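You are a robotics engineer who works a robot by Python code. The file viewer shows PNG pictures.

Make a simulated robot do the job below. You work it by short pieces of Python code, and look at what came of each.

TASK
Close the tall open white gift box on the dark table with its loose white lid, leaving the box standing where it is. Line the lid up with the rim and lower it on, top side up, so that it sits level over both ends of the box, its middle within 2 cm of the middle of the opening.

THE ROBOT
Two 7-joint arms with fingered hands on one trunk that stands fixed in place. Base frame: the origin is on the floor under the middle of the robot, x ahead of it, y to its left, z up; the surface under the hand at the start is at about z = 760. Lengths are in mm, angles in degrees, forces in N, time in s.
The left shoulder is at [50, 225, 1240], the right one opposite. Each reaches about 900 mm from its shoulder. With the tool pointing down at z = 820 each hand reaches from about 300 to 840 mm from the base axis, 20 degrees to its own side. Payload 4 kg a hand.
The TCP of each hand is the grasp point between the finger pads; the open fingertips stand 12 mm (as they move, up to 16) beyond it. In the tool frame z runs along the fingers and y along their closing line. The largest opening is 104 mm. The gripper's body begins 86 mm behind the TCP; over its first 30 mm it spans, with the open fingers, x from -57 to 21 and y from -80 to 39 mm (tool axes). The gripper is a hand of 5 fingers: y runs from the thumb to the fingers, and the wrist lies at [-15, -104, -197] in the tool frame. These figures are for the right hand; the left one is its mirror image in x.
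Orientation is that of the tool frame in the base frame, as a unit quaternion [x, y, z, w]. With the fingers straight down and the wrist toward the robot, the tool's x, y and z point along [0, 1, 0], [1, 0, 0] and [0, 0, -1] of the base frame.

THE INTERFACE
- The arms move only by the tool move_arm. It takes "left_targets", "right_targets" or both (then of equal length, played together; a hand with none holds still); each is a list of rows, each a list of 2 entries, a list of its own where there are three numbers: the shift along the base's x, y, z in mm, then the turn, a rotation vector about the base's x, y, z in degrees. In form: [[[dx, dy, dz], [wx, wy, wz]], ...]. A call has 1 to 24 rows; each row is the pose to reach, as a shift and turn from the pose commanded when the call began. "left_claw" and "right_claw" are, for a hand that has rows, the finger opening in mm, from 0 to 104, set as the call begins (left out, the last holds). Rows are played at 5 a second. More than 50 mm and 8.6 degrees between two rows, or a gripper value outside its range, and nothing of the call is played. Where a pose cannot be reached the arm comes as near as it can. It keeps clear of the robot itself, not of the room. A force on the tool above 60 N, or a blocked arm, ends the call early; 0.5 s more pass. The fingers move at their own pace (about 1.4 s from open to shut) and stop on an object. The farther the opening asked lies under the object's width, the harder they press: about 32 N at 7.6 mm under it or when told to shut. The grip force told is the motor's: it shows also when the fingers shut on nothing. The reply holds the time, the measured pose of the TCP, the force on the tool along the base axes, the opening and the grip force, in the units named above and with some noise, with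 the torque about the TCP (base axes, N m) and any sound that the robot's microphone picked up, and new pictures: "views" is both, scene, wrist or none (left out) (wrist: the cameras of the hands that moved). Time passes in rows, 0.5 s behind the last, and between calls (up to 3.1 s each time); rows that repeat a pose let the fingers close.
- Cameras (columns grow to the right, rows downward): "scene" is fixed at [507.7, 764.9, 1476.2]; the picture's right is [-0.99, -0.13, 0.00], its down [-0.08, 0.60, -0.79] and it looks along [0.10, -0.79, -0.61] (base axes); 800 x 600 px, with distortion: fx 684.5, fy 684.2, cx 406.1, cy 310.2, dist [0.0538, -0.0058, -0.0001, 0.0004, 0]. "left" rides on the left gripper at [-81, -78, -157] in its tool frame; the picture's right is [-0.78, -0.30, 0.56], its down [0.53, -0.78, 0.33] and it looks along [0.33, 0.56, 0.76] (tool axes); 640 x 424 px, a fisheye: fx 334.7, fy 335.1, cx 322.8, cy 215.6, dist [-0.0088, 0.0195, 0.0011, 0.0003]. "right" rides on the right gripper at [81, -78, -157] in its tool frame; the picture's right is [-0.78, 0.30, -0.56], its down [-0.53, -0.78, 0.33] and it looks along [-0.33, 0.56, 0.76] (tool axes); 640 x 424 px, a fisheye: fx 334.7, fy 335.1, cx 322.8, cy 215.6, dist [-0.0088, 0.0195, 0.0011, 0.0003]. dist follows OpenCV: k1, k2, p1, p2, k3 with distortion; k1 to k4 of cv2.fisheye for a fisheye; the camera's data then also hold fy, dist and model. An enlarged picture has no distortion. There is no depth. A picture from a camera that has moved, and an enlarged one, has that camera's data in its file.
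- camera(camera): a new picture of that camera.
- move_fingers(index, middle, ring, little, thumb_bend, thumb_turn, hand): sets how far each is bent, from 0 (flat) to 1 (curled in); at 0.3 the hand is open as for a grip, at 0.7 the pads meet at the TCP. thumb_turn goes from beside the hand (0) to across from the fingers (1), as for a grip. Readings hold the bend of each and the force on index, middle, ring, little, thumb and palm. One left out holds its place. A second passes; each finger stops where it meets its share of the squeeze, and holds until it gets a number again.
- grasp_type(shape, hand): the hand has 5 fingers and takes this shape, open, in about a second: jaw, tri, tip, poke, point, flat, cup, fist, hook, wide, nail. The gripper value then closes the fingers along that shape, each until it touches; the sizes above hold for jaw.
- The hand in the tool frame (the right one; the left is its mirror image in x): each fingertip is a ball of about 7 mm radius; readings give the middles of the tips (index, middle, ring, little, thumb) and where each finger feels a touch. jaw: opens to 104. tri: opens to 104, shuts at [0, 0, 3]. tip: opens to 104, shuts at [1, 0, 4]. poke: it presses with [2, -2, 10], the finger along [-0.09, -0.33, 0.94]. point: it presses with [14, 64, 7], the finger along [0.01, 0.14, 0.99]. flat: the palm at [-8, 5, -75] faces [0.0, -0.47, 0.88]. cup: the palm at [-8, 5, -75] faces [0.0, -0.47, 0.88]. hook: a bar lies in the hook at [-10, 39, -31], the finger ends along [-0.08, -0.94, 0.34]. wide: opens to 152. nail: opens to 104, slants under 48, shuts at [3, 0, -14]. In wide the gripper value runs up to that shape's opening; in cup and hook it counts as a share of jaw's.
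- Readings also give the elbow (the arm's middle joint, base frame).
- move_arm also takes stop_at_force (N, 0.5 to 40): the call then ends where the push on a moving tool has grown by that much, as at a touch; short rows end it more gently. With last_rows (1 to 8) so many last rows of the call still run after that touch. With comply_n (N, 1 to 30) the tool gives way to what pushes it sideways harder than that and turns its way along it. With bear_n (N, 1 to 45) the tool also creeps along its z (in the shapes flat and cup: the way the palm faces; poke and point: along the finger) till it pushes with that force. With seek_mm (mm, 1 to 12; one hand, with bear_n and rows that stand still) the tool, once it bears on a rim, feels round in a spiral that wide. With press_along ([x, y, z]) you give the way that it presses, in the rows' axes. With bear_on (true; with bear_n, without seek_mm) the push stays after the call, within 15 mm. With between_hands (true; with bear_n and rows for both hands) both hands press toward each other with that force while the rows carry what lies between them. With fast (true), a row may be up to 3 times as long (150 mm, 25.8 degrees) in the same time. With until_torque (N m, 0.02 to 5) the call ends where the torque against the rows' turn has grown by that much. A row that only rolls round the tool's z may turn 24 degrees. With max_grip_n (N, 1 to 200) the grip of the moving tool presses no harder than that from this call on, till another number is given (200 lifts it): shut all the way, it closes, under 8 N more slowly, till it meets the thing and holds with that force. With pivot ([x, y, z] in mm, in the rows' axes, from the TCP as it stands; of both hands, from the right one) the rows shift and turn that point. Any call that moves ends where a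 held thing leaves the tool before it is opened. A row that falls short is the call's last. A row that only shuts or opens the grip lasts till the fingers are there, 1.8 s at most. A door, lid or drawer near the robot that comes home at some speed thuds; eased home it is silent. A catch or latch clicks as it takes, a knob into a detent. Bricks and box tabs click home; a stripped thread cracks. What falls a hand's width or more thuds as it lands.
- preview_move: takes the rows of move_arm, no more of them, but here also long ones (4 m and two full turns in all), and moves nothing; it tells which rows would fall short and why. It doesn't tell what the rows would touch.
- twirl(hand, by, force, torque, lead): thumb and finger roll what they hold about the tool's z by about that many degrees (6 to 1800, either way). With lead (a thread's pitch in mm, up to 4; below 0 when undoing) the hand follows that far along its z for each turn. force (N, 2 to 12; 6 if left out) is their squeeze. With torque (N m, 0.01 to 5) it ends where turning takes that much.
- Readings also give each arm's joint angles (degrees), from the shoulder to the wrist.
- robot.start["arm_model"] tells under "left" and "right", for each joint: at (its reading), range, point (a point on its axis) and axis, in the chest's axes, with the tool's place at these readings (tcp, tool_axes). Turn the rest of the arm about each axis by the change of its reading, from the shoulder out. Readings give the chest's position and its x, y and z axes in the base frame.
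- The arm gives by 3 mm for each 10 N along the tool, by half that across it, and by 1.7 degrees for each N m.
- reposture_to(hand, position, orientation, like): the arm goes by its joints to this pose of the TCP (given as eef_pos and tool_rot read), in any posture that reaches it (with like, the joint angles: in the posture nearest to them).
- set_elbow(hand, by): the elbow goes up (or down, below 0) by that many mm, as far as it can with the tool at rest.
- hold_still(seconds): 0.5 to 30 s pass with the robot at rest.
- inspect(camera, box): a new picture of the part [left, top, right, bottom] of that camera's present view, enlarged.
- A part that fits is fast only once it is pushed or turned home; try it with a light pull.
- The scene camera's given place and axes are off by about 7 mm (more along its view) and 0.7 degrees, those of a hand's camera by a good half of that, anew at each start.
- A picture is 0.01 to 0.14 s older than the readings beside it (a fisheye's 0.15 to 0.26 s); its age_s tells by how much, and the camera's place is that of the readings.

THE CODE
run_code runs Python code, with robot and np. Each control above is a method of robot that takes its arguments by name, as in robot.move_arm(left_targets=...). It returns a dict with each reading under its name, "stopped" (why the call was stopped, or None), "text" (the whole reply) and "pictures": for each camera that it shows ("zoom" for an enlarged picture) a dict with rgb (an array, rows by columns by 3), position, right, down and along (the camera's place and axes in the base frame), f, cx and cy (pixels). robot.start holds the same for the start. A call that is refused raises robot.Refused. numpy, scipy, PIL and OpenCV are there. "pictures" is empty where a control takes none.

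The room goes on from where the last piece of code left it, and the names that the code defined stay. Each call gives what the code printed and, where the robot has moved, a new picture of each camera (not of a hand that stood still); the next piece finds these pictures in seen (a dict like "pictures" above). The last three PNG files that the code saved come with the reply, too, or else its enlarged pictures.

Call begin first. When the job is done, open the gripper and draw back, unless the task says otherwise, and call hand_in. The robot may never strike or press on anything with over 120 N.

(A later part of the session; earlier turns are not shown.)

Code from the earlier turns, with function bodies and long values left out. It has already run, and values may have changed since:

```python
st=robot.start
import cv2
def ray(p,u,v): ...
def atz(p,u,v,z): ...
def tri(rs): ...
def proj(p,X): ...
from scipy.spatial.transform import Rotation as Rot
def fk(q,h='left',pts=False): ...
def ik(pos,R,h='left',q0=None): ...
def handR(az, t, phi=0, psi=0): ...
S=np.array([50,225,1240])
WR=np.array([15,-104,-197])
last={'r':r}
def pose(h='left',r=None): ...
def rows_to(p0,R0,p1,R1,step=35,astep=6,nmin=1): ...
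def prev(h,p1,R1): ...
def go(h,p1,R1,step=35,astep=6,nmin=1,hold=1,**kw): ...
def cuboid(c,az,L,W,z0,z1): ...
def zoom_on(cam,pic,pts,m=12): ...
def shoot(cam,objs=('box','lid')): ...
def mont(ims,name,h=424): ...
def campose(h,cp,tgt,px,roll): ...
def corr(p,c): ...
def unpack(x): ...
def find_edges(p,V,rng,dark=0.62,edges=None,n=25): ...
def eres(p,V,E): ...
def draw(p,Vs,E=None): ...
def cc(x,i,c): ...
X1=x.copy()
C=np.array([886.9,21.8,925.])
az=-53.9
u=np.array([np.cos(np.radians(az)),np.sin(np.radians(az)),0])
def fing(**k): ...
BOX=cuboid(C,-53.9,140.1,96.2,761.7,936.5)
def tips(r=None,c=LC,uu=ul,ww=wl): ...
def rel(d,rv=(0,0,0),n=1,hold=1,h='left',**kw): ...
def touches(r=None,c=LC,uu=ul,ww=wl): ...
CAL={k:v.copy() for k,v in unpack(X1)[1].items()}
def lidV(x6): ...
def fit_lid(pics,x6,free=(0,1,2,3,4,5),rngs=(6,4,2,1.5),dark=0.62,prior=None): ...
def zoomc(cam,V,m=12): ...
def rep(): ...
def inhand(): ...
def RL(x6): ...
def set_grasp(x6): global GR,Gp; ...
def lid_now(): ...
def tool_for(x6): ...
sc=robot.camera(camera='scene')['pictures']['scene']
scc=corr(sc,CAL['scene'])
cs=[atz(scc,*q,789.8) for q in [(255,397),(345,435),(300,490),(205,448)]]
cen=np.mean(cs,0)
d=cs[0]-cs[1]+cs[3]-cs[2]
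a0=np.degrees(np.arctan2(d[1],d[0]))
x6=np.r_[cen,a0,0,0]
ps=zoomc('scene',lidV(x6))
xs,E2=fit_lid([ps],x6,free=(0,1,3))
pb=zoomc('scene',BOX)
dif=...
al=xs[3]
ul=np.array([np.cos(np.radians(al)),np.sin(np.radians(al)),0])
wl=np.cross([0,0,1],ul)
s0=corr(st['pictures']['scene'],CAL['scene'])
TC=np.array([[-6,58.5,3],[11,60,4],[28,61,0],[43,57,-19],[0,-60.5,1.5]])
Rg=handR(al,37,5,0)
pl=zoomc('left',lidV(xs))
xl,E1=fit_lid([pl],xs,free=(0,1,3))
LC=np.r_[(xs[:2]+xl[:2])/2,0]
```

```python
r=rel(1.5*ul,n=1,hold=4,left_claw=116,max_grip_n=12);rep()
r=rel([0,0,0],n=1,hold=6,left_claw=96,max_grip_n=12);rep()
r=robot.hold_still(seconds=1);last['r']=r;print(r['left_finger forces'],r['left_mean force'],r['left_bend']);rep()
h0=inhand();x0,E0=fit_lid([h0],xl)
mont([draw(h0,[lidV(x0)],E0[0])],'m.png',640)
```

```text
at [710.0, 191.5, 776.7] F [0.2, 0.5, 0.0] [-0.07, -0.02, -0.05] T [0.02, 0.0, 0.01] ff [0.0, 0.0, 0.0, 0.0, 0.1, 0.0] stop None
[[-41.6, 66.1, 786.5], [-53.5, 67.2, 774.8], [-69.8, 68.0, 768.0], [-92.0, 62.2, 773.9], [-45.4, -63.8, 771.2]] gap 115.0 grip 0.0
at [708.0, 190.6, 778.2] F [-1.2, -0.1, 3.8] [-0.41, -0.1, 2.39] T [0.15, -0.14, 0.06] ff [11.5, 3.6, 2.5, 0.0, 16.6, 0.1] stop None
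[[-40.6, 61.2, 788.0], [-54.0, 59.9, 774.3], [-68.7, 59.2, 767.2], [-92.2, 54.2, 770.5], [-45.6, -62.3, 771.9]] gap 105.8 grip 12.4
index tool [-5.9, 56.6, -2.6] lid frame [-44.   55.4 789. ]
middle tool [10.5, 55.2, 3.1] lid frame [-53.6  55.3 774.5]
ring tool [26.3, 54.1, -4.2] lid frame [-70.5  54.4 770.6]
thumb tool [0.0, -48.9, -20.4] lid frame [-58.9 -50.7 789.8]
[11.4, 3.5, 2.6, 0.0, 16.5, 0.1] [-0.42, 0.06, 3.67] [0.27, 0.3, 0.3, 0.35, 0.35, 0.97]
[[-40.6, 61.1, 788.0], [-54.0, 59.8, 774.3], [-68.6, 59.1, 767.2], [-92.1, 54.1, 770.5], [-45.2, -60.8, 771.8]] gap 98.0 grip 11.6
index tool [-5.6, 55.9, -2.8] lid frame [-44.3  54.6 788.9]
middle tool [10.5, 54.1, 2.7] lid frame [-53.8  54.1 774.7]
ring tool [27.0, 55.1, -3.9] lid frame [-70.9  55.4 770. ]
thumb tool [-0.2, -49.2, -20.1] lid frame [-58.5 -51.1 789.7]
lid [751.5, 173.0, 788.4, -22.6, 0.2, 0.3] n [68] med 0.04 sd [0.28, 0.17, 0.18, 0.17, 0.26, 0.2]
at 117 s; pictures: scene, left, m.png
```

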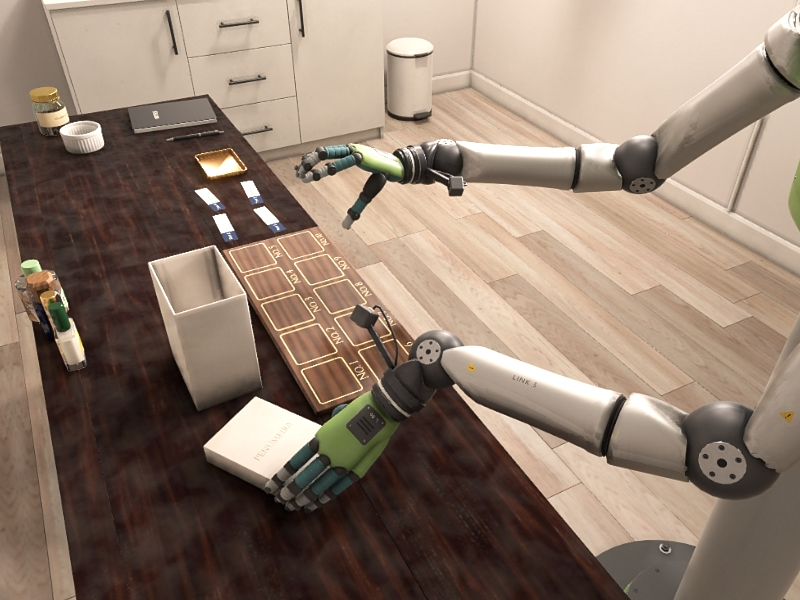

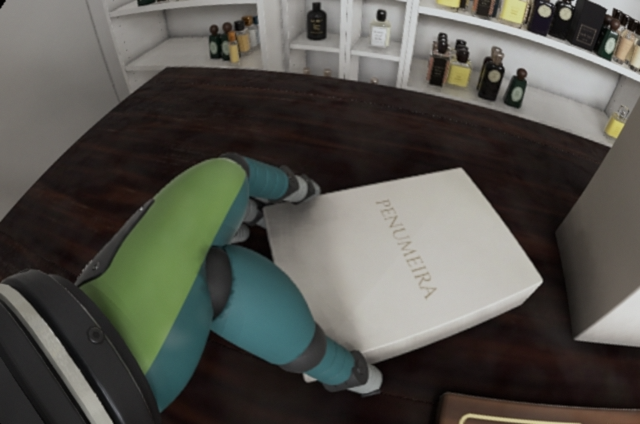

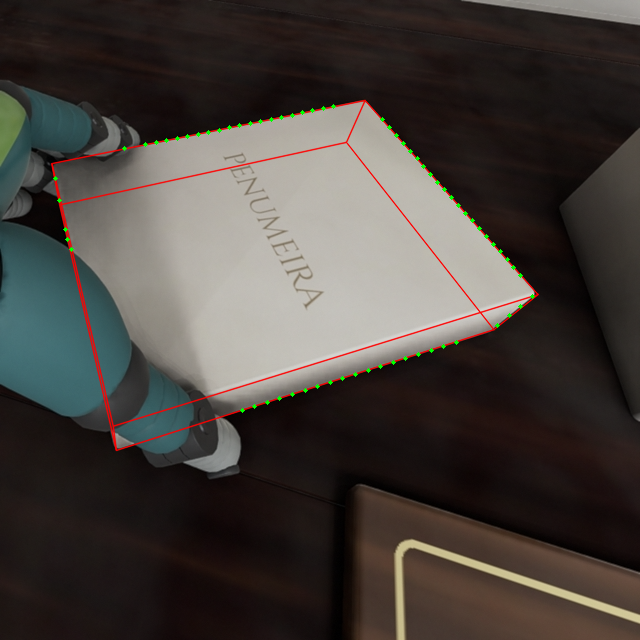

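```python
def camR(p): return np.stack([p['right'],p['down'],p['along']],1)
def to_cam(p,x6): Rc=camR(p);return Rc.T@(x6[:3]-p['position']),Rc.T@RL(x6)
def from_cam(p,g): Rc=camR(p);return np.r_[p['position']+Rc@g[0],Rot.from_matrix(Rc@g[1]).as_euler('ZYX',degrees=True)]
import io,contextlib
G0=to_cam(h0,x0);Gc=G0
def track(quiet=True,dark=.62):
    global Gc,hl,xh,Eh
    hl=inhand()
    with contextlib.redirect_stdout(io.StringIO()) as b: xh,Eh=fit_lid([hl],from_cam(hl,Gc),rngs=(5,3,1.5),dark=dark)
    Gc=to_cam(hl,xh);r=last['r']
    g=np.array([-50,0,0]);d=G0[1].T@(Gc[0]+Gc[1]@g-G0[0]-G0[1]@g)
    print('t',r['time'],'shift at grip (u,w,z)',d,'turn (roll,pitch,yaw)',Rot.from_matrix(G0[1].T@Gc[1]).as_rotvec(degrees=True),'n',len(Eh[0]),'ff',r['left_finger forces'],'lid',xh)
    return d
def q(*a,**k):
    with contextlib.redirect_stdout(io.StringIO()): r=rel(*a,**k)
    if r['stopped']: print('STOP',r['stopped'])
    return r
q([0,0,10],n=5,hold=2);track()
q(-50*ul,n=5,hold=2);d=track()
for k in range(4):
    if last['r']['stopped'] or abs(d[2])>4: break
    sgn=1 if k%2==0 else -1
    q(sgn*np.array([-30,50,0]),(0,0,sgn*12),n=6,hold=2);d=track()
rep()
mont([draw(hl,[lidV(xh)],Eh[0])],'m.png',640)
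```

```text
t 118.8 shift at grip (u,w,z) [ 0.   1.2 -1.7] turn (roll,pitch,yaw) [-0.6  2.1 -0.7] n 67 ff [9.1, 4.4, 2.6, 0.0, 15.6, 0.0] lid [751.7 172.8 794.6 -23.3   2.4  -0.7]
t 120.3 shift at grip (u,w,z) [ 0.1  1.3 -1.9] turn (roll,pitch,yaw) [-0.7  2.3 -0.7] n 68 ff [8.6, 4.5, 3.0, 0.0, 15.8, 0.0] lid [705.2 190.7 792.8 -23.5   2.6  -0.9]
t 122.0 shift at grip (u,w,z) [-0.1  1.4 -1.8] turn (roll,pitch,yaw) [-0.6  2.2 -0.5] n 67 ff [7.3, 5.3, 3.0, 0.0, 15.1, 0.0] lid [678.9 252.1 793.8 -11.2   2.5  -0.7]
t 124.0 shift at grip (u,w,z) [-0.4  1.  -1.8] turn (roll,pitch,yaw) [-0.5  2.6 -1. ] n 67 ff [6.8, 5.9, 3.0, 0.0, 15.2, 0.0] lid [705.6 192.3 794.5 -23.6   3.1  -0.3]
t 125.6 shift at grip (u,w,z) [-0.   1.2 -2.2] turn (roll,pitch,yaw) [-0.6  2.4 -0.8] n 67 ff [7.0, 5.7, 3.0, 0.0, 15.1, 0.0] lid [678.5 251.6 793.6 -11.8   2.7  -0.4]
t 127.4 shift at grip (u,w,z) [-0.   1.2 -2.3] turn (roll,pitch,yaw) [-0.6  2.2 -0.7] n 68 ff [6.4, 5.1, 2.2, 0.0, 13.2, 0.0] lid [707.1 191.1 793.3 -23.3   2.6  -0.3]
[[-90.1, 60.8, 795.7], [-102.1, 59.9, 782.9], [-118.2, 61.3, 776.4], [-141.0, 54.1, 779.7], [-94.1, -59.7, 779.8]] gap 105.8 grip 11.8
index tool [-3.8, 57.4, -0.4] lid frame [-93.1  56.4 795. ]
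middle tool [10.6, 55.0, 3.1] lid frame [-102.4   55.1  783.4]
ring tool [28.6, 54.8, -5.3] lid frame [-121.8   55.1  779.2]
thumb tool [-0.3, -47.7, -18.7] lid frame [-106.2  -49.5  797.7]
at 127 s; pictures: scene, left, m.png
```

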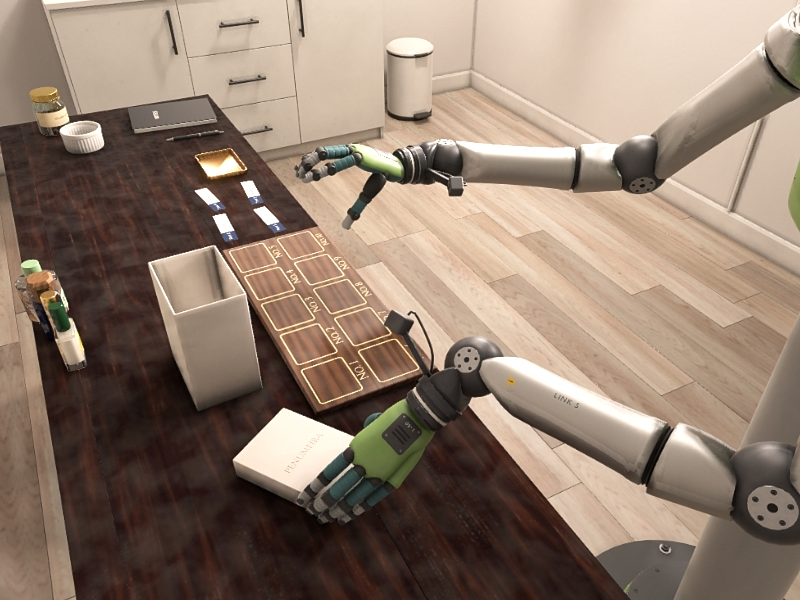

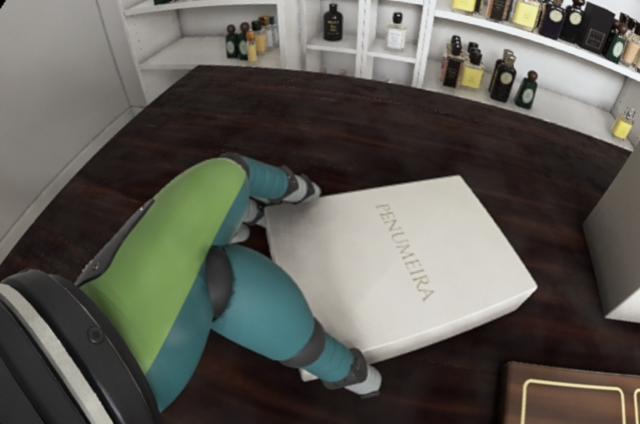

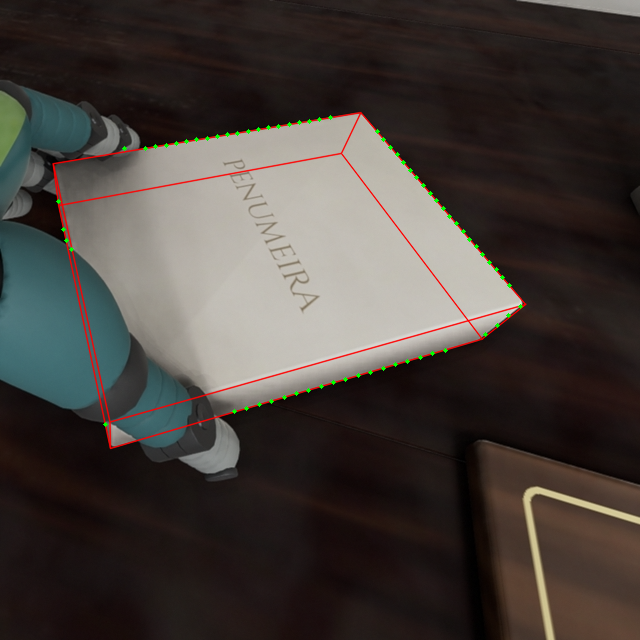

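```python
q([0,0,-8.5],n=8,hold=2,stop_at_force=3);track()
q([0,0,0],n=1,hold=4,left_claw=130)
q([0,0,35],n=4,hold=1)
q([0,0,0],n=1,hold=4,left_claw=97,max_grip_n=14);print(last['r']['left_fingertips'])
fing(index=.12,middle=.12,ring=0,little=0)
r=robot.hold_still(seconds=1);last['r']=r;print(r['left_fingertips'])
ps=zoomc('scene',lidV(xh));x6=np.r_[xh[:2],789.8,xh[3],0,0];xs,E2=fit_lid([ps],x6,free=(0,1,3))
pl=zoomc('left',lidV(xs));xl,E1=fit_lid([pl],xs,free=(0,1,3))
for t,s,phi,psi in ((37,51,3,3),(37,50,4,3),(36,52,3,3),(39,49,3,3)):
    R1=handR(0,t,phi,psi);T=TC@R1.T
    print(t,s,phi,psi,'reach',round(np.linalg.norm(np.r_[C[:2],925]-s*u+handR(az,t,phi,psi)@WR-S),1),'u',(T[:,0]-s).round(1),'z',T[:,2].round(1))
mont([draw(pl,[lidV(xl)],E1[0]),draw(ps,[lidV(xs)],E2[0])],'m.png',600)
```

```text
STOP stopped in row 9 (left hand): the force on the tool changed by as much as was asked; the commanded pose now lies on the row's line, as far along as the tool got
t 129.7 shift at grip (u,w,z) [-0.5  1.1 -1.9] turn (roll,pitch,yaw) [-0.9 -0.3 -0.6] n 69 ff [6.5, 5.3, 1.6, 0.0, 12.7, 0.1] lid [705.9 193.4 789.8 -23.2  -0.   -0.2]
[[-6.1, 55.5, 3.9], [10.9, 55.6, 3.6], [26.6, 56.5, -0.4], [43.4, 55.3, -17.0], [0.5, -55.3, 3.7]]
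{'index': 0.12, 'middle': 0.12, 'ring': 0, 'little': 0} 
  gap 102.6 [0.28, 0.17, 0.12, 0.26, 0.32, 0.97] [[-6.3, 60.7, 1.7], [11.0, 81.3, -3.4], [32.4, 83.6, -13.1], [48.7, 59.7, -20.7], [0.5, -55.3, 3.7]] [0.0, 0.0, 0.0, 0.0, 0.0, 0.0] grip 0.0
[[-6.3, 60.7, 1.7], [11.0, 88.6, -4.7], [31.8, 97.0, -23.8], [49.9, 63.3, -22.8], [0.5, -55.3, 3.7]]
lid [705.4, 192.3, 789.8, -23.0, 0.0, 0.0] n [45] med 0.03 sd [0.08, 0.1, 0.13]
lid [704.3, 192.6, 789.8, -22.9, 0.0, 0.0] n [84] med 0.18 sd [0.08, 0.06, 0.09]
37 51 3 3 reach 673.7 u [-47.5 -60.5 -76.6 -99.7 -46.9] z [  4.3  -6.7 -13.6  -7.7  -4.4]
37 50 4 3 reach 673.4 u [-46.5 -59.5 -75.6 -98.7 -45.9] z [  5.3  -5.6 -12.6  -6.7  -5.4]
36 52 3 3 reach 674.2 u [ -48.4  -61.7  -77.9 -100.9  -48. ] z [  4.2  -6.5 -13.2  -6.9  -4.4]
39 49 3 3 reach 672.6 u [-45.5 -58.2 -74.  -97.3 -44.9] z [  4.5  -6.9 -14.4  -9.3  -4.3]
at 137 s; pictures: scene, left, m.png
```

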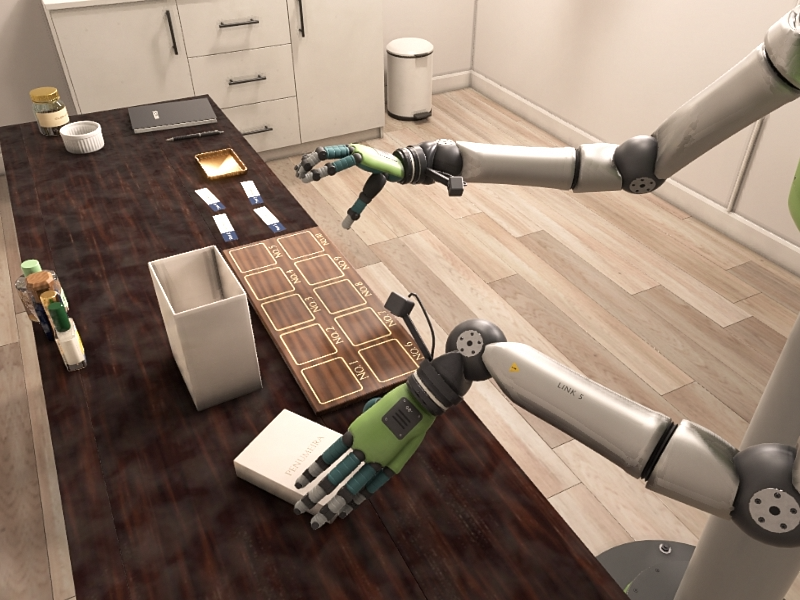

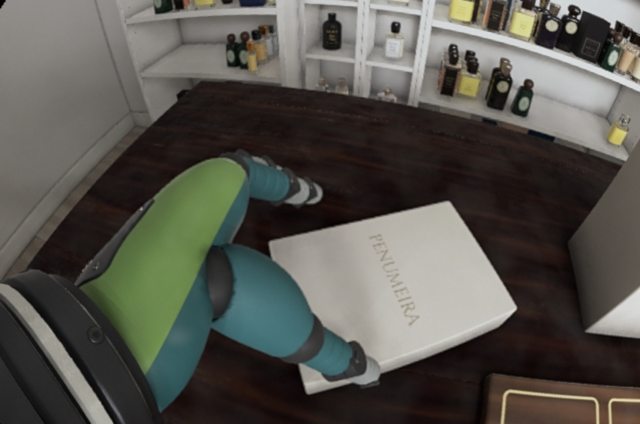

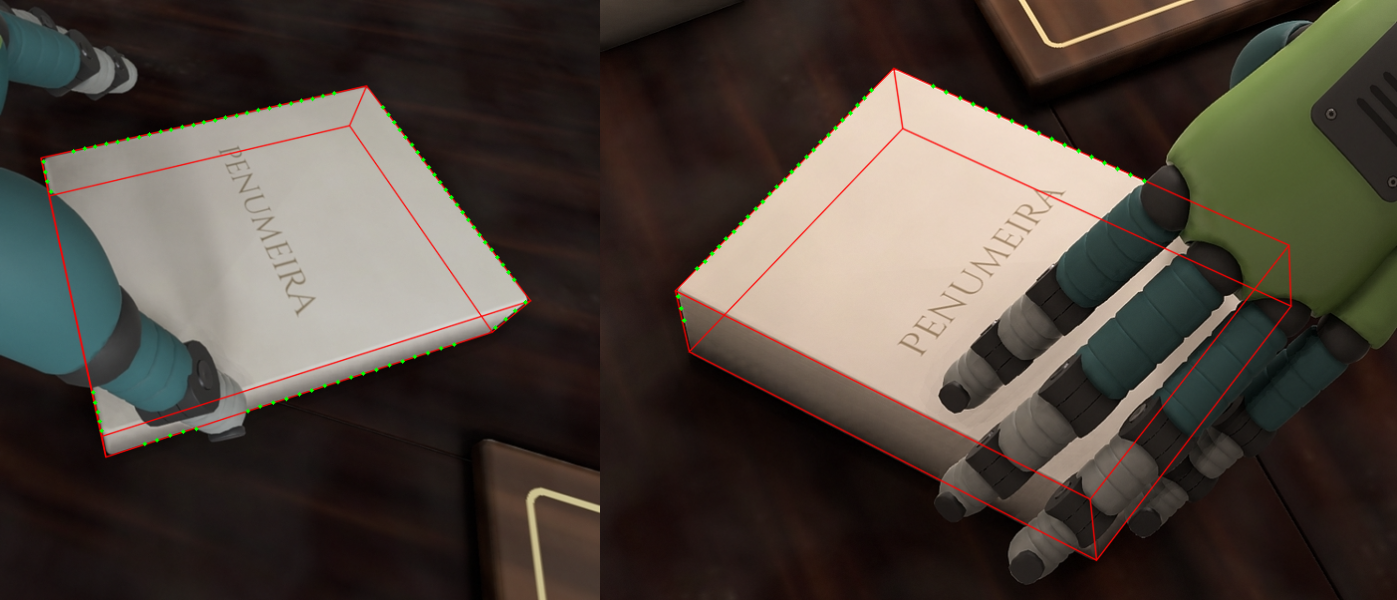

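```python
r=fing(index=.14,middle=.14,ring=0,little=0)
r=robot.hold_still(seconds=1);last['r']=r;print(r['left_fingertips'],r['left_bend'])
```

```text
{'index': 0.14, 'middle': 0.14, 'ring': 0, 'little': 0} 
  gap 102.1 [0.28, 0.14, 0.0, 0.2, 0.33, 0.98] [[-6.3, 60.7, 1.7], [11.2, 86.6, -4.2], [32.7, 97.6, -24.1], [49.9, 63.3, -22.8], [0.5, -55.3, 3.7]] [0.0, 0.1, 0.0, 0.1, 0.0, 0.1] grip 0.0
[[-6.3, 60.7, 1.7], [11.2, 86.6, -4.2], [32.0, 99.1, -25.0], [48.2, 61.4, -23.1], [0.5, -55.3, 3.7]] [0.28, 0.14, 0.0, 0.21, 0.33, 0.99]
at 139 s; pictures: scene
```

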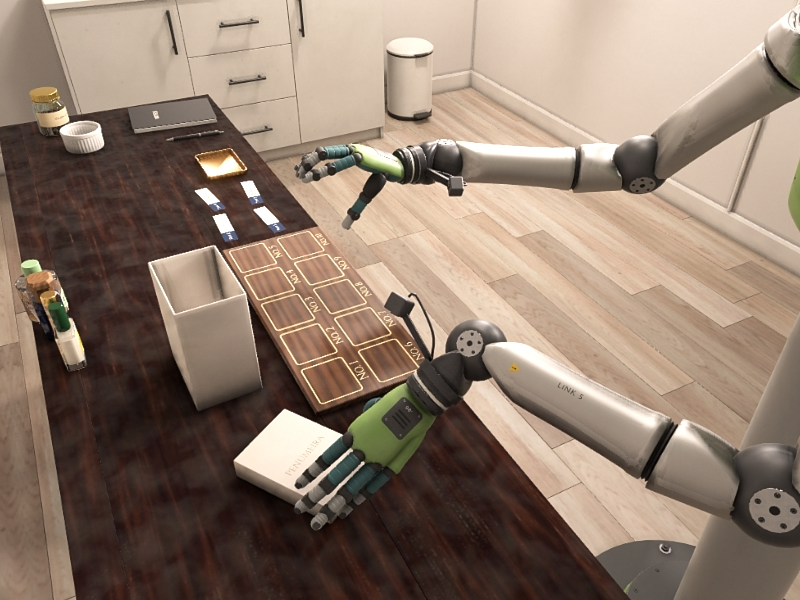

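```python
r=fing(index=.2)
r=fing(index=0.0,little=0.1)
q([0,0,0],n=1,hold=1,max_grip_n=30)
r=fing(index=.14,little=0)
print(r['text'])
```

```text
{'index': 0.2} 
  gap 102.4 [0.28, 0.14, 0.0, 0.21, 0.33, 0.99] [[-6.3, 60.7, 1.7], [11.2, 86.6, -4.2], [33.2, 99.2, -25.1], [49.0, 62.8, -23.5], [0.5, -55.3, 3.7]] [0.1, 0.1, 0.0, 0.0, 0.1, 0.1] grip 0.1
{'index': 0.0, 'little': 0.1} 
  gap 102.4 [0.28, 0.14, 0.0, 0.18, 0.33, 0.99] [[-8.0, 61.3, 2.3], [11.2, 86.6, -4.2], [31.5, 97.4, -24.0], [48.0, 65.0, -24.3], [0.5, -55.3, 3.7]] [0.0, 0.0, 0.0, 0.1, 0.0, 0.0] grip 0.0
{'index': 0.14, 'little': 0} 
  gap 120.8 [0.15, 0.14, 0.0, 0.01, 0.32, 1.0] [[-8.6, 78.6, -7.4], [11.2, 86.6, -4.2], [31.5, 97.4, -24.0], [52.7, 76.6, -36.2], [0.3, -56.8, 2.3]] [0.0, 0.0, 0.0, 0.0, 0.0, 0.0] grip 0.0
time: 142.8
left_eef_pos: [662.5, 209.8, 815.2]
left_tool_rot: [0.194, 0.926, -0.016, 0.323]
left_ft_force: [-0.2, 0.3, 0.1]
left_mean force: [-0.13, -0.07, -0.22]
left_ft_torque: [0.03, 0.0, 0.01]
left_finger_gap: 120.8
left_gripper_force: 0.0
left_shape: fingers
left_bend: [0.15, 0.14, 0.0, 0.01, 0.32, 1.0]
left_finger forces: [0.0, 0.0, 0.0, 0.0, 0.0, 0.0]
left_fingertips: [[-8.6, 78.6, -7.4], [11.2, 86.6, -4.2], [31.5, 97.4, -24.0], [52.7, 76.6, -36.2], [0.3, -56.8, 2.3]]
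left_joint angles: [24.8, 15.9, -34.5, 82.8, -23.6, -71.2, 116.3]
left_elbow: [206.4, 309.2, 937.3]
right_eef_pos: [748.8, -203.3, 942.0]
right_tool_rot: [0.424, 0.766, 0.43, 0.219]
right_ft_force: [0.0, 0.5, 0.1]
right_mean force: [-0.21, -0.16, -0.03]
right_ft_torque: [0.01, 0.01, -0.02]
right_finger_gap: 103.6
right_gripper_force: 0.0
right_shape: jaw
right_bend: [0.3, 0.3, 0.3, 0.3, 0.3, 0.97]
right_finger forces: [0.0, 0.0, 0.0, 0.0, 0.1, 0.0]
right_fingertips: [[6.4, 57.7, 2.6], [-10.8, 58.4, 3.9], [-28.0, 59.1, 0.0], [-43.1, 56.7, -19.6], [0.1, -59.4, 1.2]]
right_joint angles: [31.6, 19.4, -12.2, 62.3, 119.4, -31.6, -93.2]
right_elbow: [238.7, -334.6, 967.4]
chest position: [0.4, 0.5, 1239.9]
chest axes: [[1.0, 0.0, 0.0], [0.0, 1.0, 0.0], [0.0, 0.0, 1.0]]
at 143 s; pictures: scene, left
```

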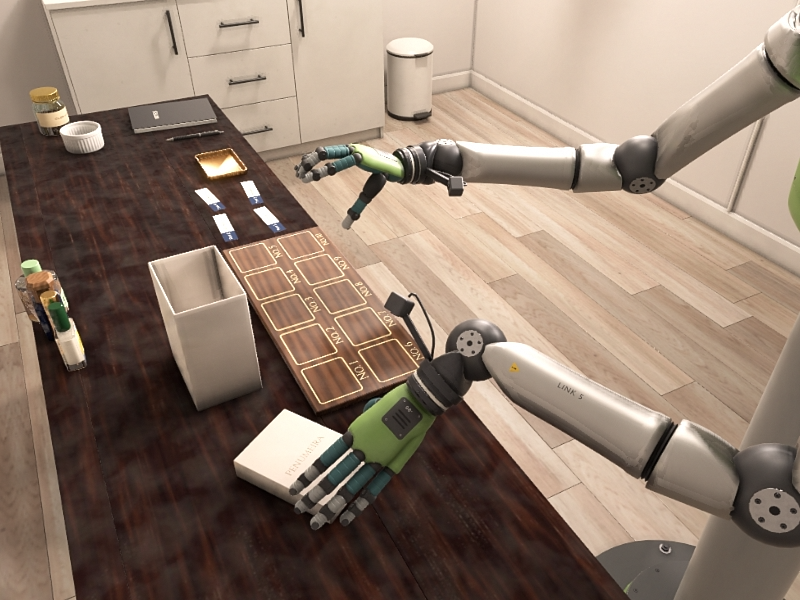

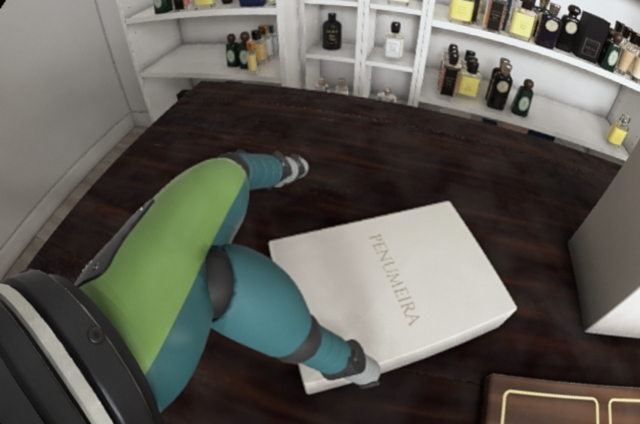

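```python
LC=np.r_[(xs[:2]+xl[:2])/2,0];al=xs[3];ul=np.array([np.cos(np.radians(al)),np.sin(np.radians(al)),0]);wl=np.cross([0,0,1],ul)
Rg=handR(al,38,3,3)
go('left',LC-50*ul-12*wl+[0,0,805],Rg,step=5,astep=2,hold=2)
go('left',LC-50*ul-12*wl+[0,0,777],Rg,step=3,hold=2,stop_at_force=3);rep()
q(5*wl,n=3,hold=2);rep()
fing(index=.24,middle=.26);rep()
```

```text
left at [655.4 200.8 804.3] err [ 1.2 -0.1 -0.7] rot err [-0.2 -0.3 -0.2] F [-0.6, 0.2, -0.3] stop None
left at [653.  200.3 778.1] err [-1.2 -0.6  1.1] rot err [0.2 0.3 0.1] F [-0.4, 0.0, 0.1] stop None
[[-53.7, 67.2, 794.5], [-66.9, 72.9, 779.2], [-95.6, 81.9, 783.0], [-118.7, 60.1, 778.7], [-46.3, -68.2, 773.2]] gap 123.1 grip 0.1
[[-54.2, 73.2, 794.4], [-67.4, 79.0, 779.1], [-96.1, 88.0, 782.9], [-119.2, 66.2, 778.6], [-46.8, -62.1, 773.1]] gap 123.1 grip 0.1
{'index': 0.24, 'middle': 0.26} 
  gap 110.9 [0.26, 0.28, 0.0, 0.01, 0.34, 0.99] [[-6.6, 63.9, -0.5], [11.1, 62.6, 4.7], [31.5, 97.4, -24.0], [52.7, 76.6, -36.2], [-0.1, -60.8, 1.1]] [5.0, 1.5, 0.1, 0.0, 4.4, 0.1] grip 4.9
[[-50.3, 57.3, 787.5], [-61.1, 56.2, 772.5], [-96.7, 88.4, 784.6], [-119.7, 66.5, 780.1], [-47.5, -67.0, 775.5]] gap 110.9 grip 4.9
index tool [-5.4, 57.3, -5.5] lid frame [-54.   50.3 790.4]
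middle tool [10.8, 56.8, 3.2] lid frame [-61.4  50.3 773.6]
thumb tool [-0.1, -48.3, -17.4] lid frame [-59.5 -56.  790.8]
at 149 s; pictures: scene, left
```

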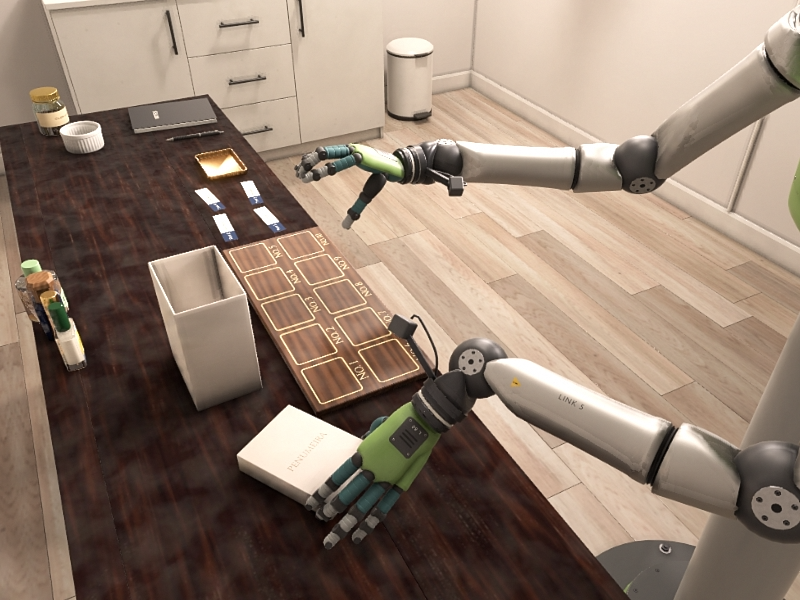

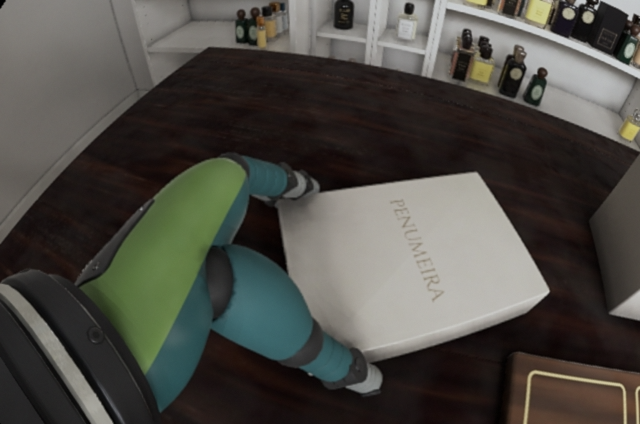

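```python
fing(index=.18,middle=.2)
ps=zoomc('scene',lidV(xs));xs,E2=fit_lid([ps],xs,free=(0,1,3))
LC=np.r_[xs[:2]-[.5,0],0];al=xs[3];ul=np.array([np.cos(np.radians(al)),np.sin(np.radians(al)),0]);wl=np.cross([0,0,1],ul)
Rg=handR(al,38.5,1,3)
print('reach',np.linalg.norm(np.r_[C[:2],925]-50.5*u+handR(az,38.5,1,3)@WR-S))
go('left',LC-50.5*ul-5*wl+[0,0,776],Rg,step=1,astep=.7,hold=2,stop_at_force=3);rep()
fing(index=.25,middle=.28);rep();print(last['r']['left_ft_force'])
fing(index=.28,middle=.33);rep();print(last['r']['left_ft_force'])
r=robot.hold_still(seconds=1);last['r']=r;print(r['left_finger forces'],r['left_mean force'],r['left_bend'],r['left_eef_pos']);rep()
```

```text
{'index': 0.18, 'middle': 0.2} 
  gap 122.6 [0.18, 0.2, 0.0, 0.01, 0.19, 1.0] [[-8.0, 75.8, -6.4], [11.2, 75.8, 1.5], [31.5, 97.4, -24.0], [52.7, 76.6, -36.2], [-0.1, -60.8, 1.1]] [0.0, 0.0, 0.1, 0.0, 0.0, 0.0] grip 0.4
lid [704.6, 188.4, 789.8, -25.1, 0.0, 0.0] n [52] med 0.03 sd [0.08, 0.08, 0.11]
reach 674.2032921298369
left at [658.  204.5 776. ] err [ 1.7 -0.9  0. ] rot err [ 0.  -0.2  0.2] F [0.2, 1.0, 0.8] stop None
[[-50.6, 70.5, 787.5], [-60.6, 70.3, 769.3], [-93.5, 90.0, 777.0], [-116.5, 68.0, 772.8], [-44.5, -65.7, 774.0]] gap 122.4 grip 0.0
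{'index': 0.25, 'middle': 0.28} 
  gap 114.3 [0.27, 0.3, 0.0, 0.01, 0.15, 0.99] [[-6.7, 63.5, 1.0], [10.6, 59.6, 5.0], [31.5, 97.4, -24.0], [52.7, 76.6, -36.2], [-0.2, -66.4, -1.0]] [6.1, 2.2, 0.1, 0.0, 4.5, 0.1] grip 6.1
[[-46.6, 59.5, 784.1], [-57.4, 55.3, 770.1], [-93.9, 90.8, 780.6], [-116.9, 68.7, 776.4], [-45.4, -70.5, 778.3]] gap 114.3 grip 6.1
index tool [-4.0, 54.4, -10.1] lid frame [-55.1  49.7 790.9]
middle tool [10.3, 53.3, 5.2] lid frame [-56.7  49.  770. ]
thumb tool [0.4, -50.5, -20.0] lid frame [-58.6 -55.7 793.2]
[-0.5, 2.2, 3.0]
{'index': 0.28, 'middle': 0.33} 
  gap 113.5 [0.3, 0.32, 0.0, 0.01, 0.14, 0.98] [[-6.9, 59.8, 2.2], [11.1, 56.0, 3.0], [31.5, 97.4, -24.0], [52.7, 76.6, -36.2], [0.0, -68.1, -2.0]] [6.1, 5.8, 0.1, 0.0, 7.0, 0.1] grip 9.7
[[-45.3, 55.5, 782.7], [-58.7, 51.3, 770.8], [-93.7, 90.6, 780.2], [-116.7, 68.6, 776.0], [-46.2, -72.6, 778.4]] gap 113.5 grip 9.7
index tool [-6.0, 51.7, -9.8] lid frame [-53.   46.8 791.3]
middle tool [11.7, 51.7, 3.4] lid frame [-58.6  47.  770. ]
thumb tool [1.3, -53.9, -18.9] lid frame [-58.6 -59.3 791.1]
[0.8, 0.1, 3.8]
[5.9, 5.7, 0.0, 0.0, 6.9, 0.0] [0.21, 1.07, 2.8] [0.3, 0.33, 0.0, 0.01, 0.14, 0.98] [658.1, 205.1, 778.7]
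[[-45.3, 55.5, 782.8], [-58.7, 51.3, 770.9], [-93.7, 90.6, 780.3], [-116.7, 68.6, 776.1], [-46.2, -72.6, 778.5]] gap 113.1 grip 8.8
index tool [-5.1, 51.2, -10.1] lid frame [-53.9  46.2 791.1]
middle tool [11.0, 50.6, 2.7] lid frame [-58.5  45.9 771. ]
thumb tool [0.7, -53.9, -18.5] lid frame [-57.8 -59.3 791.3]
at 155 s; pictures: scene, left, 236_zoom.png
```

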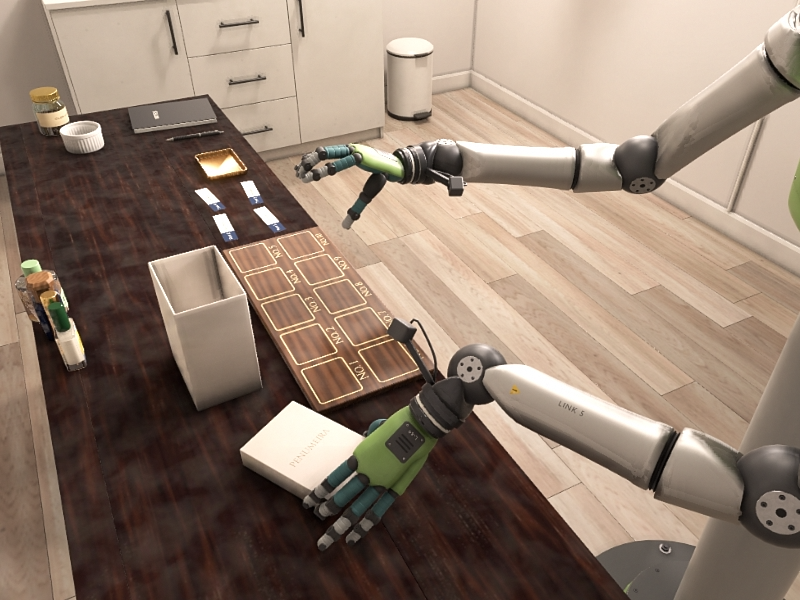

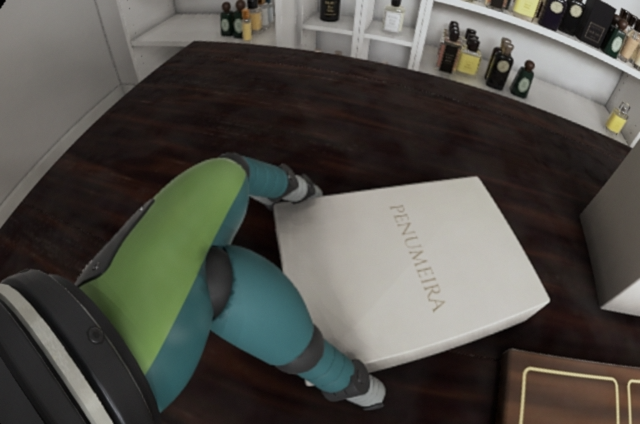

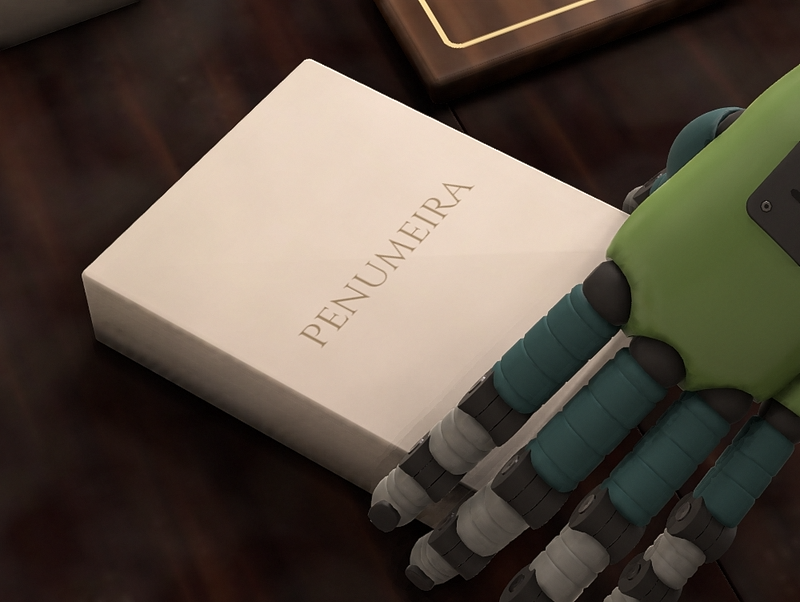

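```python
h0=inhand();x0,E0=fit_lid([h0],np.r_[LC[:2]-6*wl[:2],789,al,0,0]);G0=to_cam(h0,x0);Gc=G0
q([0,0,18],n=6,hold=2);d=track()
for k in range(6):
    if last['r']['stopped'] or abs(d[2])>5: break
    sgn=1 if k%2==0 else -1
    q(sgn*np.array([-30,50,0]),(0,0,sgn*12),n=6,hold=2);d=track()
rep()
mont([draw(h0,[lidV(x0)],E0[0]),draw(hl,[lidV(xh)],Eh[0])],'m.png',640)
```

```text
lid [701.2, 179.3, 789.9, -26.3, -0.1, -0.4] n [75] med 0.02 sd [0.19, 0.14, 0.15, 0.12, 0.21, 0.17]
t 156.9 shift at grip (u,w,z) [ 1.2  1.1 -6. ] turn (roll,pitch,yaw) [ 1.8  4.8 -0.6] n 76 ff [0.0, 0.8, 0.0, 0.0, 1.0, 0.0] lid [700.5 177.3 797.5 -27.    4.9   0.9]
[[-46.2, 59.5, 799.4], [-58.8, 54.8, 784.4], [-94.4, 90.0, 796.0], [-117.4, 68.0, 791.9], [-45.6, -68.1, 794.1]] gap 112.3 grip 1.1
middle tool [11.5, 52.8, 5.2] lid frame [-58.2  47.6 784.8]
thumb tool [0.2, -53.0, -8.4] lid frame [-51.9 -58.4 800.4]
at 157 s; pictures: scene, left, m.png
```

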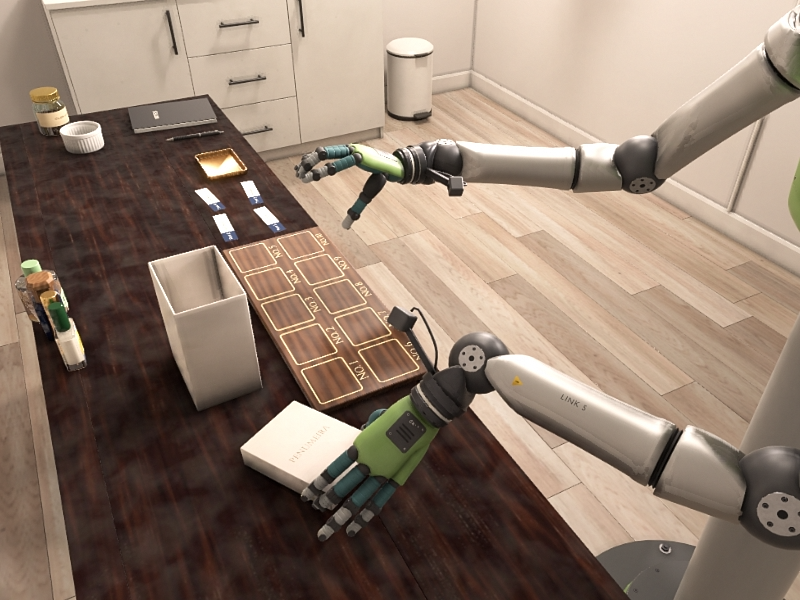

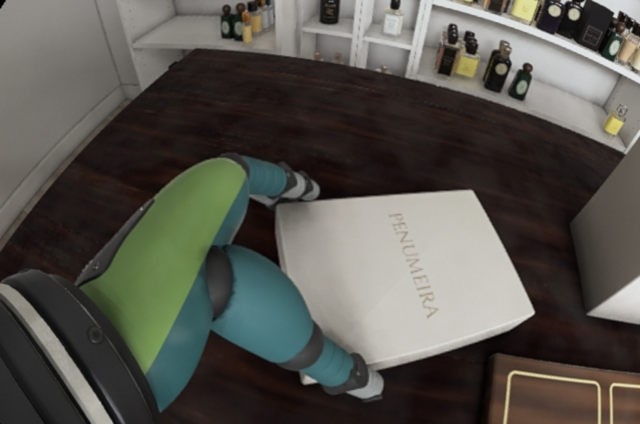

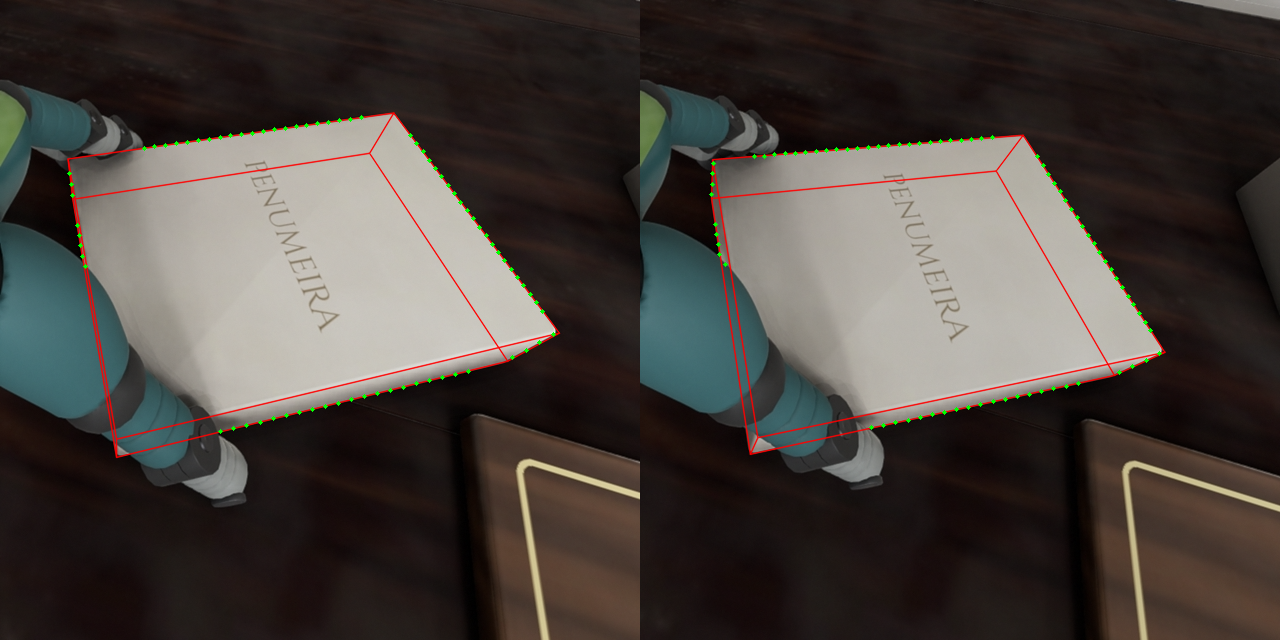

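```python
q([0,0,-12],n=8,hold=2,stop_at_force=2.5)
fing(index=.14,middle=.14)
q(-8*wl,n=2,hold=1)
q([0,0,35],n=4,hold=1)
r=robot.grasp_type(shape='wide',hand='left');last['r']=r
q([0,0,0],n=1,hold=3,left_claw=132)
def find_lid(guess):
    global xs,xl,LC,al,ul,wl
    x6=np.r_[guess[:2],789.8,guess[3],0,0]
    ps=zoomc('scene',lidV(x6));xs,E2=fit_lid([ps],x6,free=(0,1,3),rngs=(10,6,3,1.5))
    pl=zoomc('left',lidV(xs));xl,E1=fit_lid([pl],xs,free=(0,1,3))
    LC=np.r_[(xs[:2]+xl[:2])/2,0];al=xs[3];ul=np.array([np.cos(np.radians(al)),np.sin(np.radians(al)),0]);wl=np.cross([0,0,1],ul)
    mont([draw(pl,[lidV(xl)],E1[0]),draw(ps,[lidV(xs)],E2[0])],'m.png',500)
find_lid(xh)
for P in ([712,98.7,0],[550.3,-11.2,0]): print('board',(P-LC)@ul,(P-LC)@wl)
```

```text
{'index': 0.14, 'middle': 0.14} 
  gap 131.3 [0.14, 0.15, 0.0, 0.01, 0.23, 0.99] [[-9.0, 78.4, -8.6], [10.1, 83.6, -3.2], [31.5, 97.4, -24.0], [52.7, 76.6, -36.2], [-0.6, -67.4, -1.1]] [0.0, 0.0, 0.1, 0.0, 0.2, 0.0] grip 0.0
lid [702.5, 177.6, 789.8, -27.1, 0.0, 0.0] n [46] med 0.02 sd [0.08, 0.09, 0.13]
lid [701.8, 178.4, 789.8, -27.0, 0.0, 0.0] n [89] med 0.05 sd [0.05, 0.05, 0.06]
board 44.862776223013796 -66.10951314179587
board -49.01627994968373 -237.6076845959648
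at 164 s; pictures: scene, left, m.png
```

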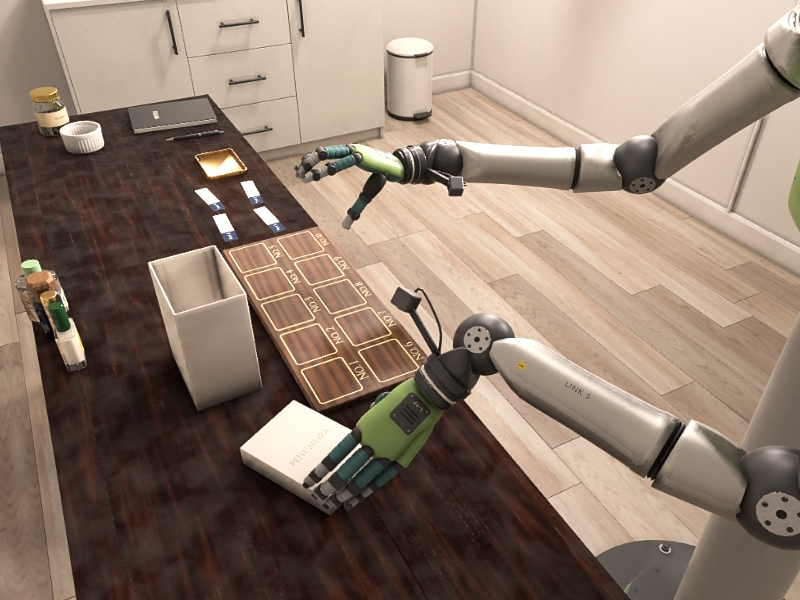

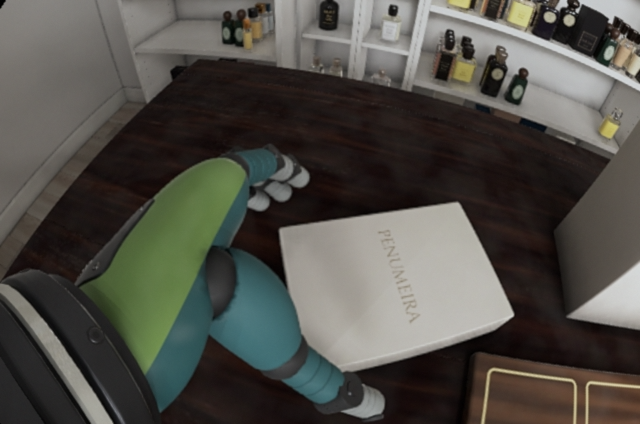

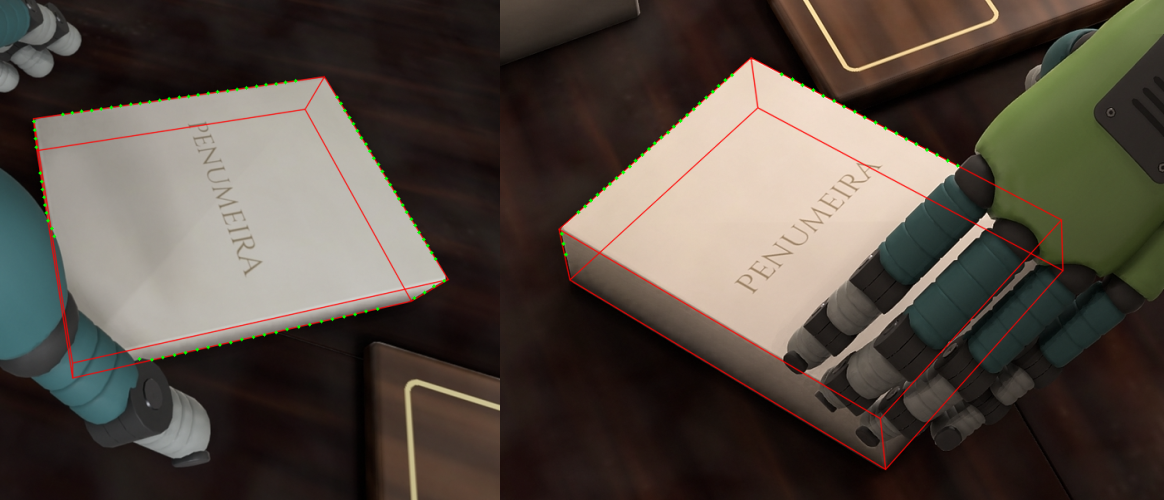

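```python
Rg=handR(al,38,3,0)
go('left',LC-46.5*ul+[0,0,803],Rg,step=5,astep=2,hold=2)
go('left',LC-46.5*ul+[0,0,777],Rg,step=3,hold=2,stop_at_force=3);rep()
r=rel([0,0,0],n=1,hold=4,left_claw=116,max_grip_n=16);rep()
r=rel([0,0,0],n=1,hold=6,left_claw=96,max_grip_n=16);rep()
h0=inhand();x0,E0=fit_lid([h0],xl);G0=to_cam(h0,x0);Gc=G0
```

```text
left at [660.2 198.4 802.6] err [-0.6 -0.8 -0.4] rot err [-0.2  0.1 -0.1] F [-0.5, -0.8, -0.5] stop None
left at [662.2 197.6 777.3] err [ 1.4 -1.6  0.3] rot err [ 0.5  0.1 -0.1] F [-0.6, 0.4, 1.1] stop None
[[-43.5, 71.6, 789.7], [-55.0, 72.9, 778.4], [-72.4, 74.1, 772.0], [-95.3, 68.0, 776.7], [-49.0, -74.7, 778.5]] gap 131.5 grip 0.0
at [662.3, 197.5, 777.5] F [0.6, 0.0, 0.2] [0.13, -0.01, 0.11] T [0.03, 0.03, 0.02] ff [0.0, 0.0, 0.4, 0.0, 0.1, 0.0] stop None
[[-39.4, 63.7, 784.8], [-51.9, 64.4, 774.1], [-67.0, 66.2, 767.5], [-91.4, 61.5, 772.5], [-45.0, -66.3, 774.4]] gap 113.6 grip 0.1
ring tool [30.9, 70.4, 2.7] lid frame [-67.   70.8 760.6]
at [661.9, 198.9, 780.8] F [-1.5, 0.2, 7.0] [-1.17, 0.47, 4.92] T [-0.11, 0.1, -0.04] ff [5.2, 1.0, 0.7, 0.0, 8.1, 0.1] stop None
[[-39.7, 60.4, 786.6], [-50.6, 59.7, 774.6], [-66.4, 59.6, 767.4], [-90.8, 53.4, 771.1], [-44.9, -64.2, 777.6]] gap 104.2 grip 10.7
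index tool [-4.9, 53.4, -3.3] lid frame [-43.5  53.3 789.4]
middle tool [11.8, 53.2, 2.4] lid frame [-53.1  53.9 774.6]
ring tool [26.4, 53.2, -1.7] lid frame [-67.1  54.3 768.8]
thumb tool [1.0, -51.2, -16.4] lid frame [-56.4 -51.5 790.2]
lid [703.0, 173.7, 789.7, -27.8, 0.0, -0.1] n [69] med 0.03 sd [0.28, 0.21, 0.18, 0.16, 0.28, 0.21]
at 172 s; pictures: scene, left, 261_zoom.png
```

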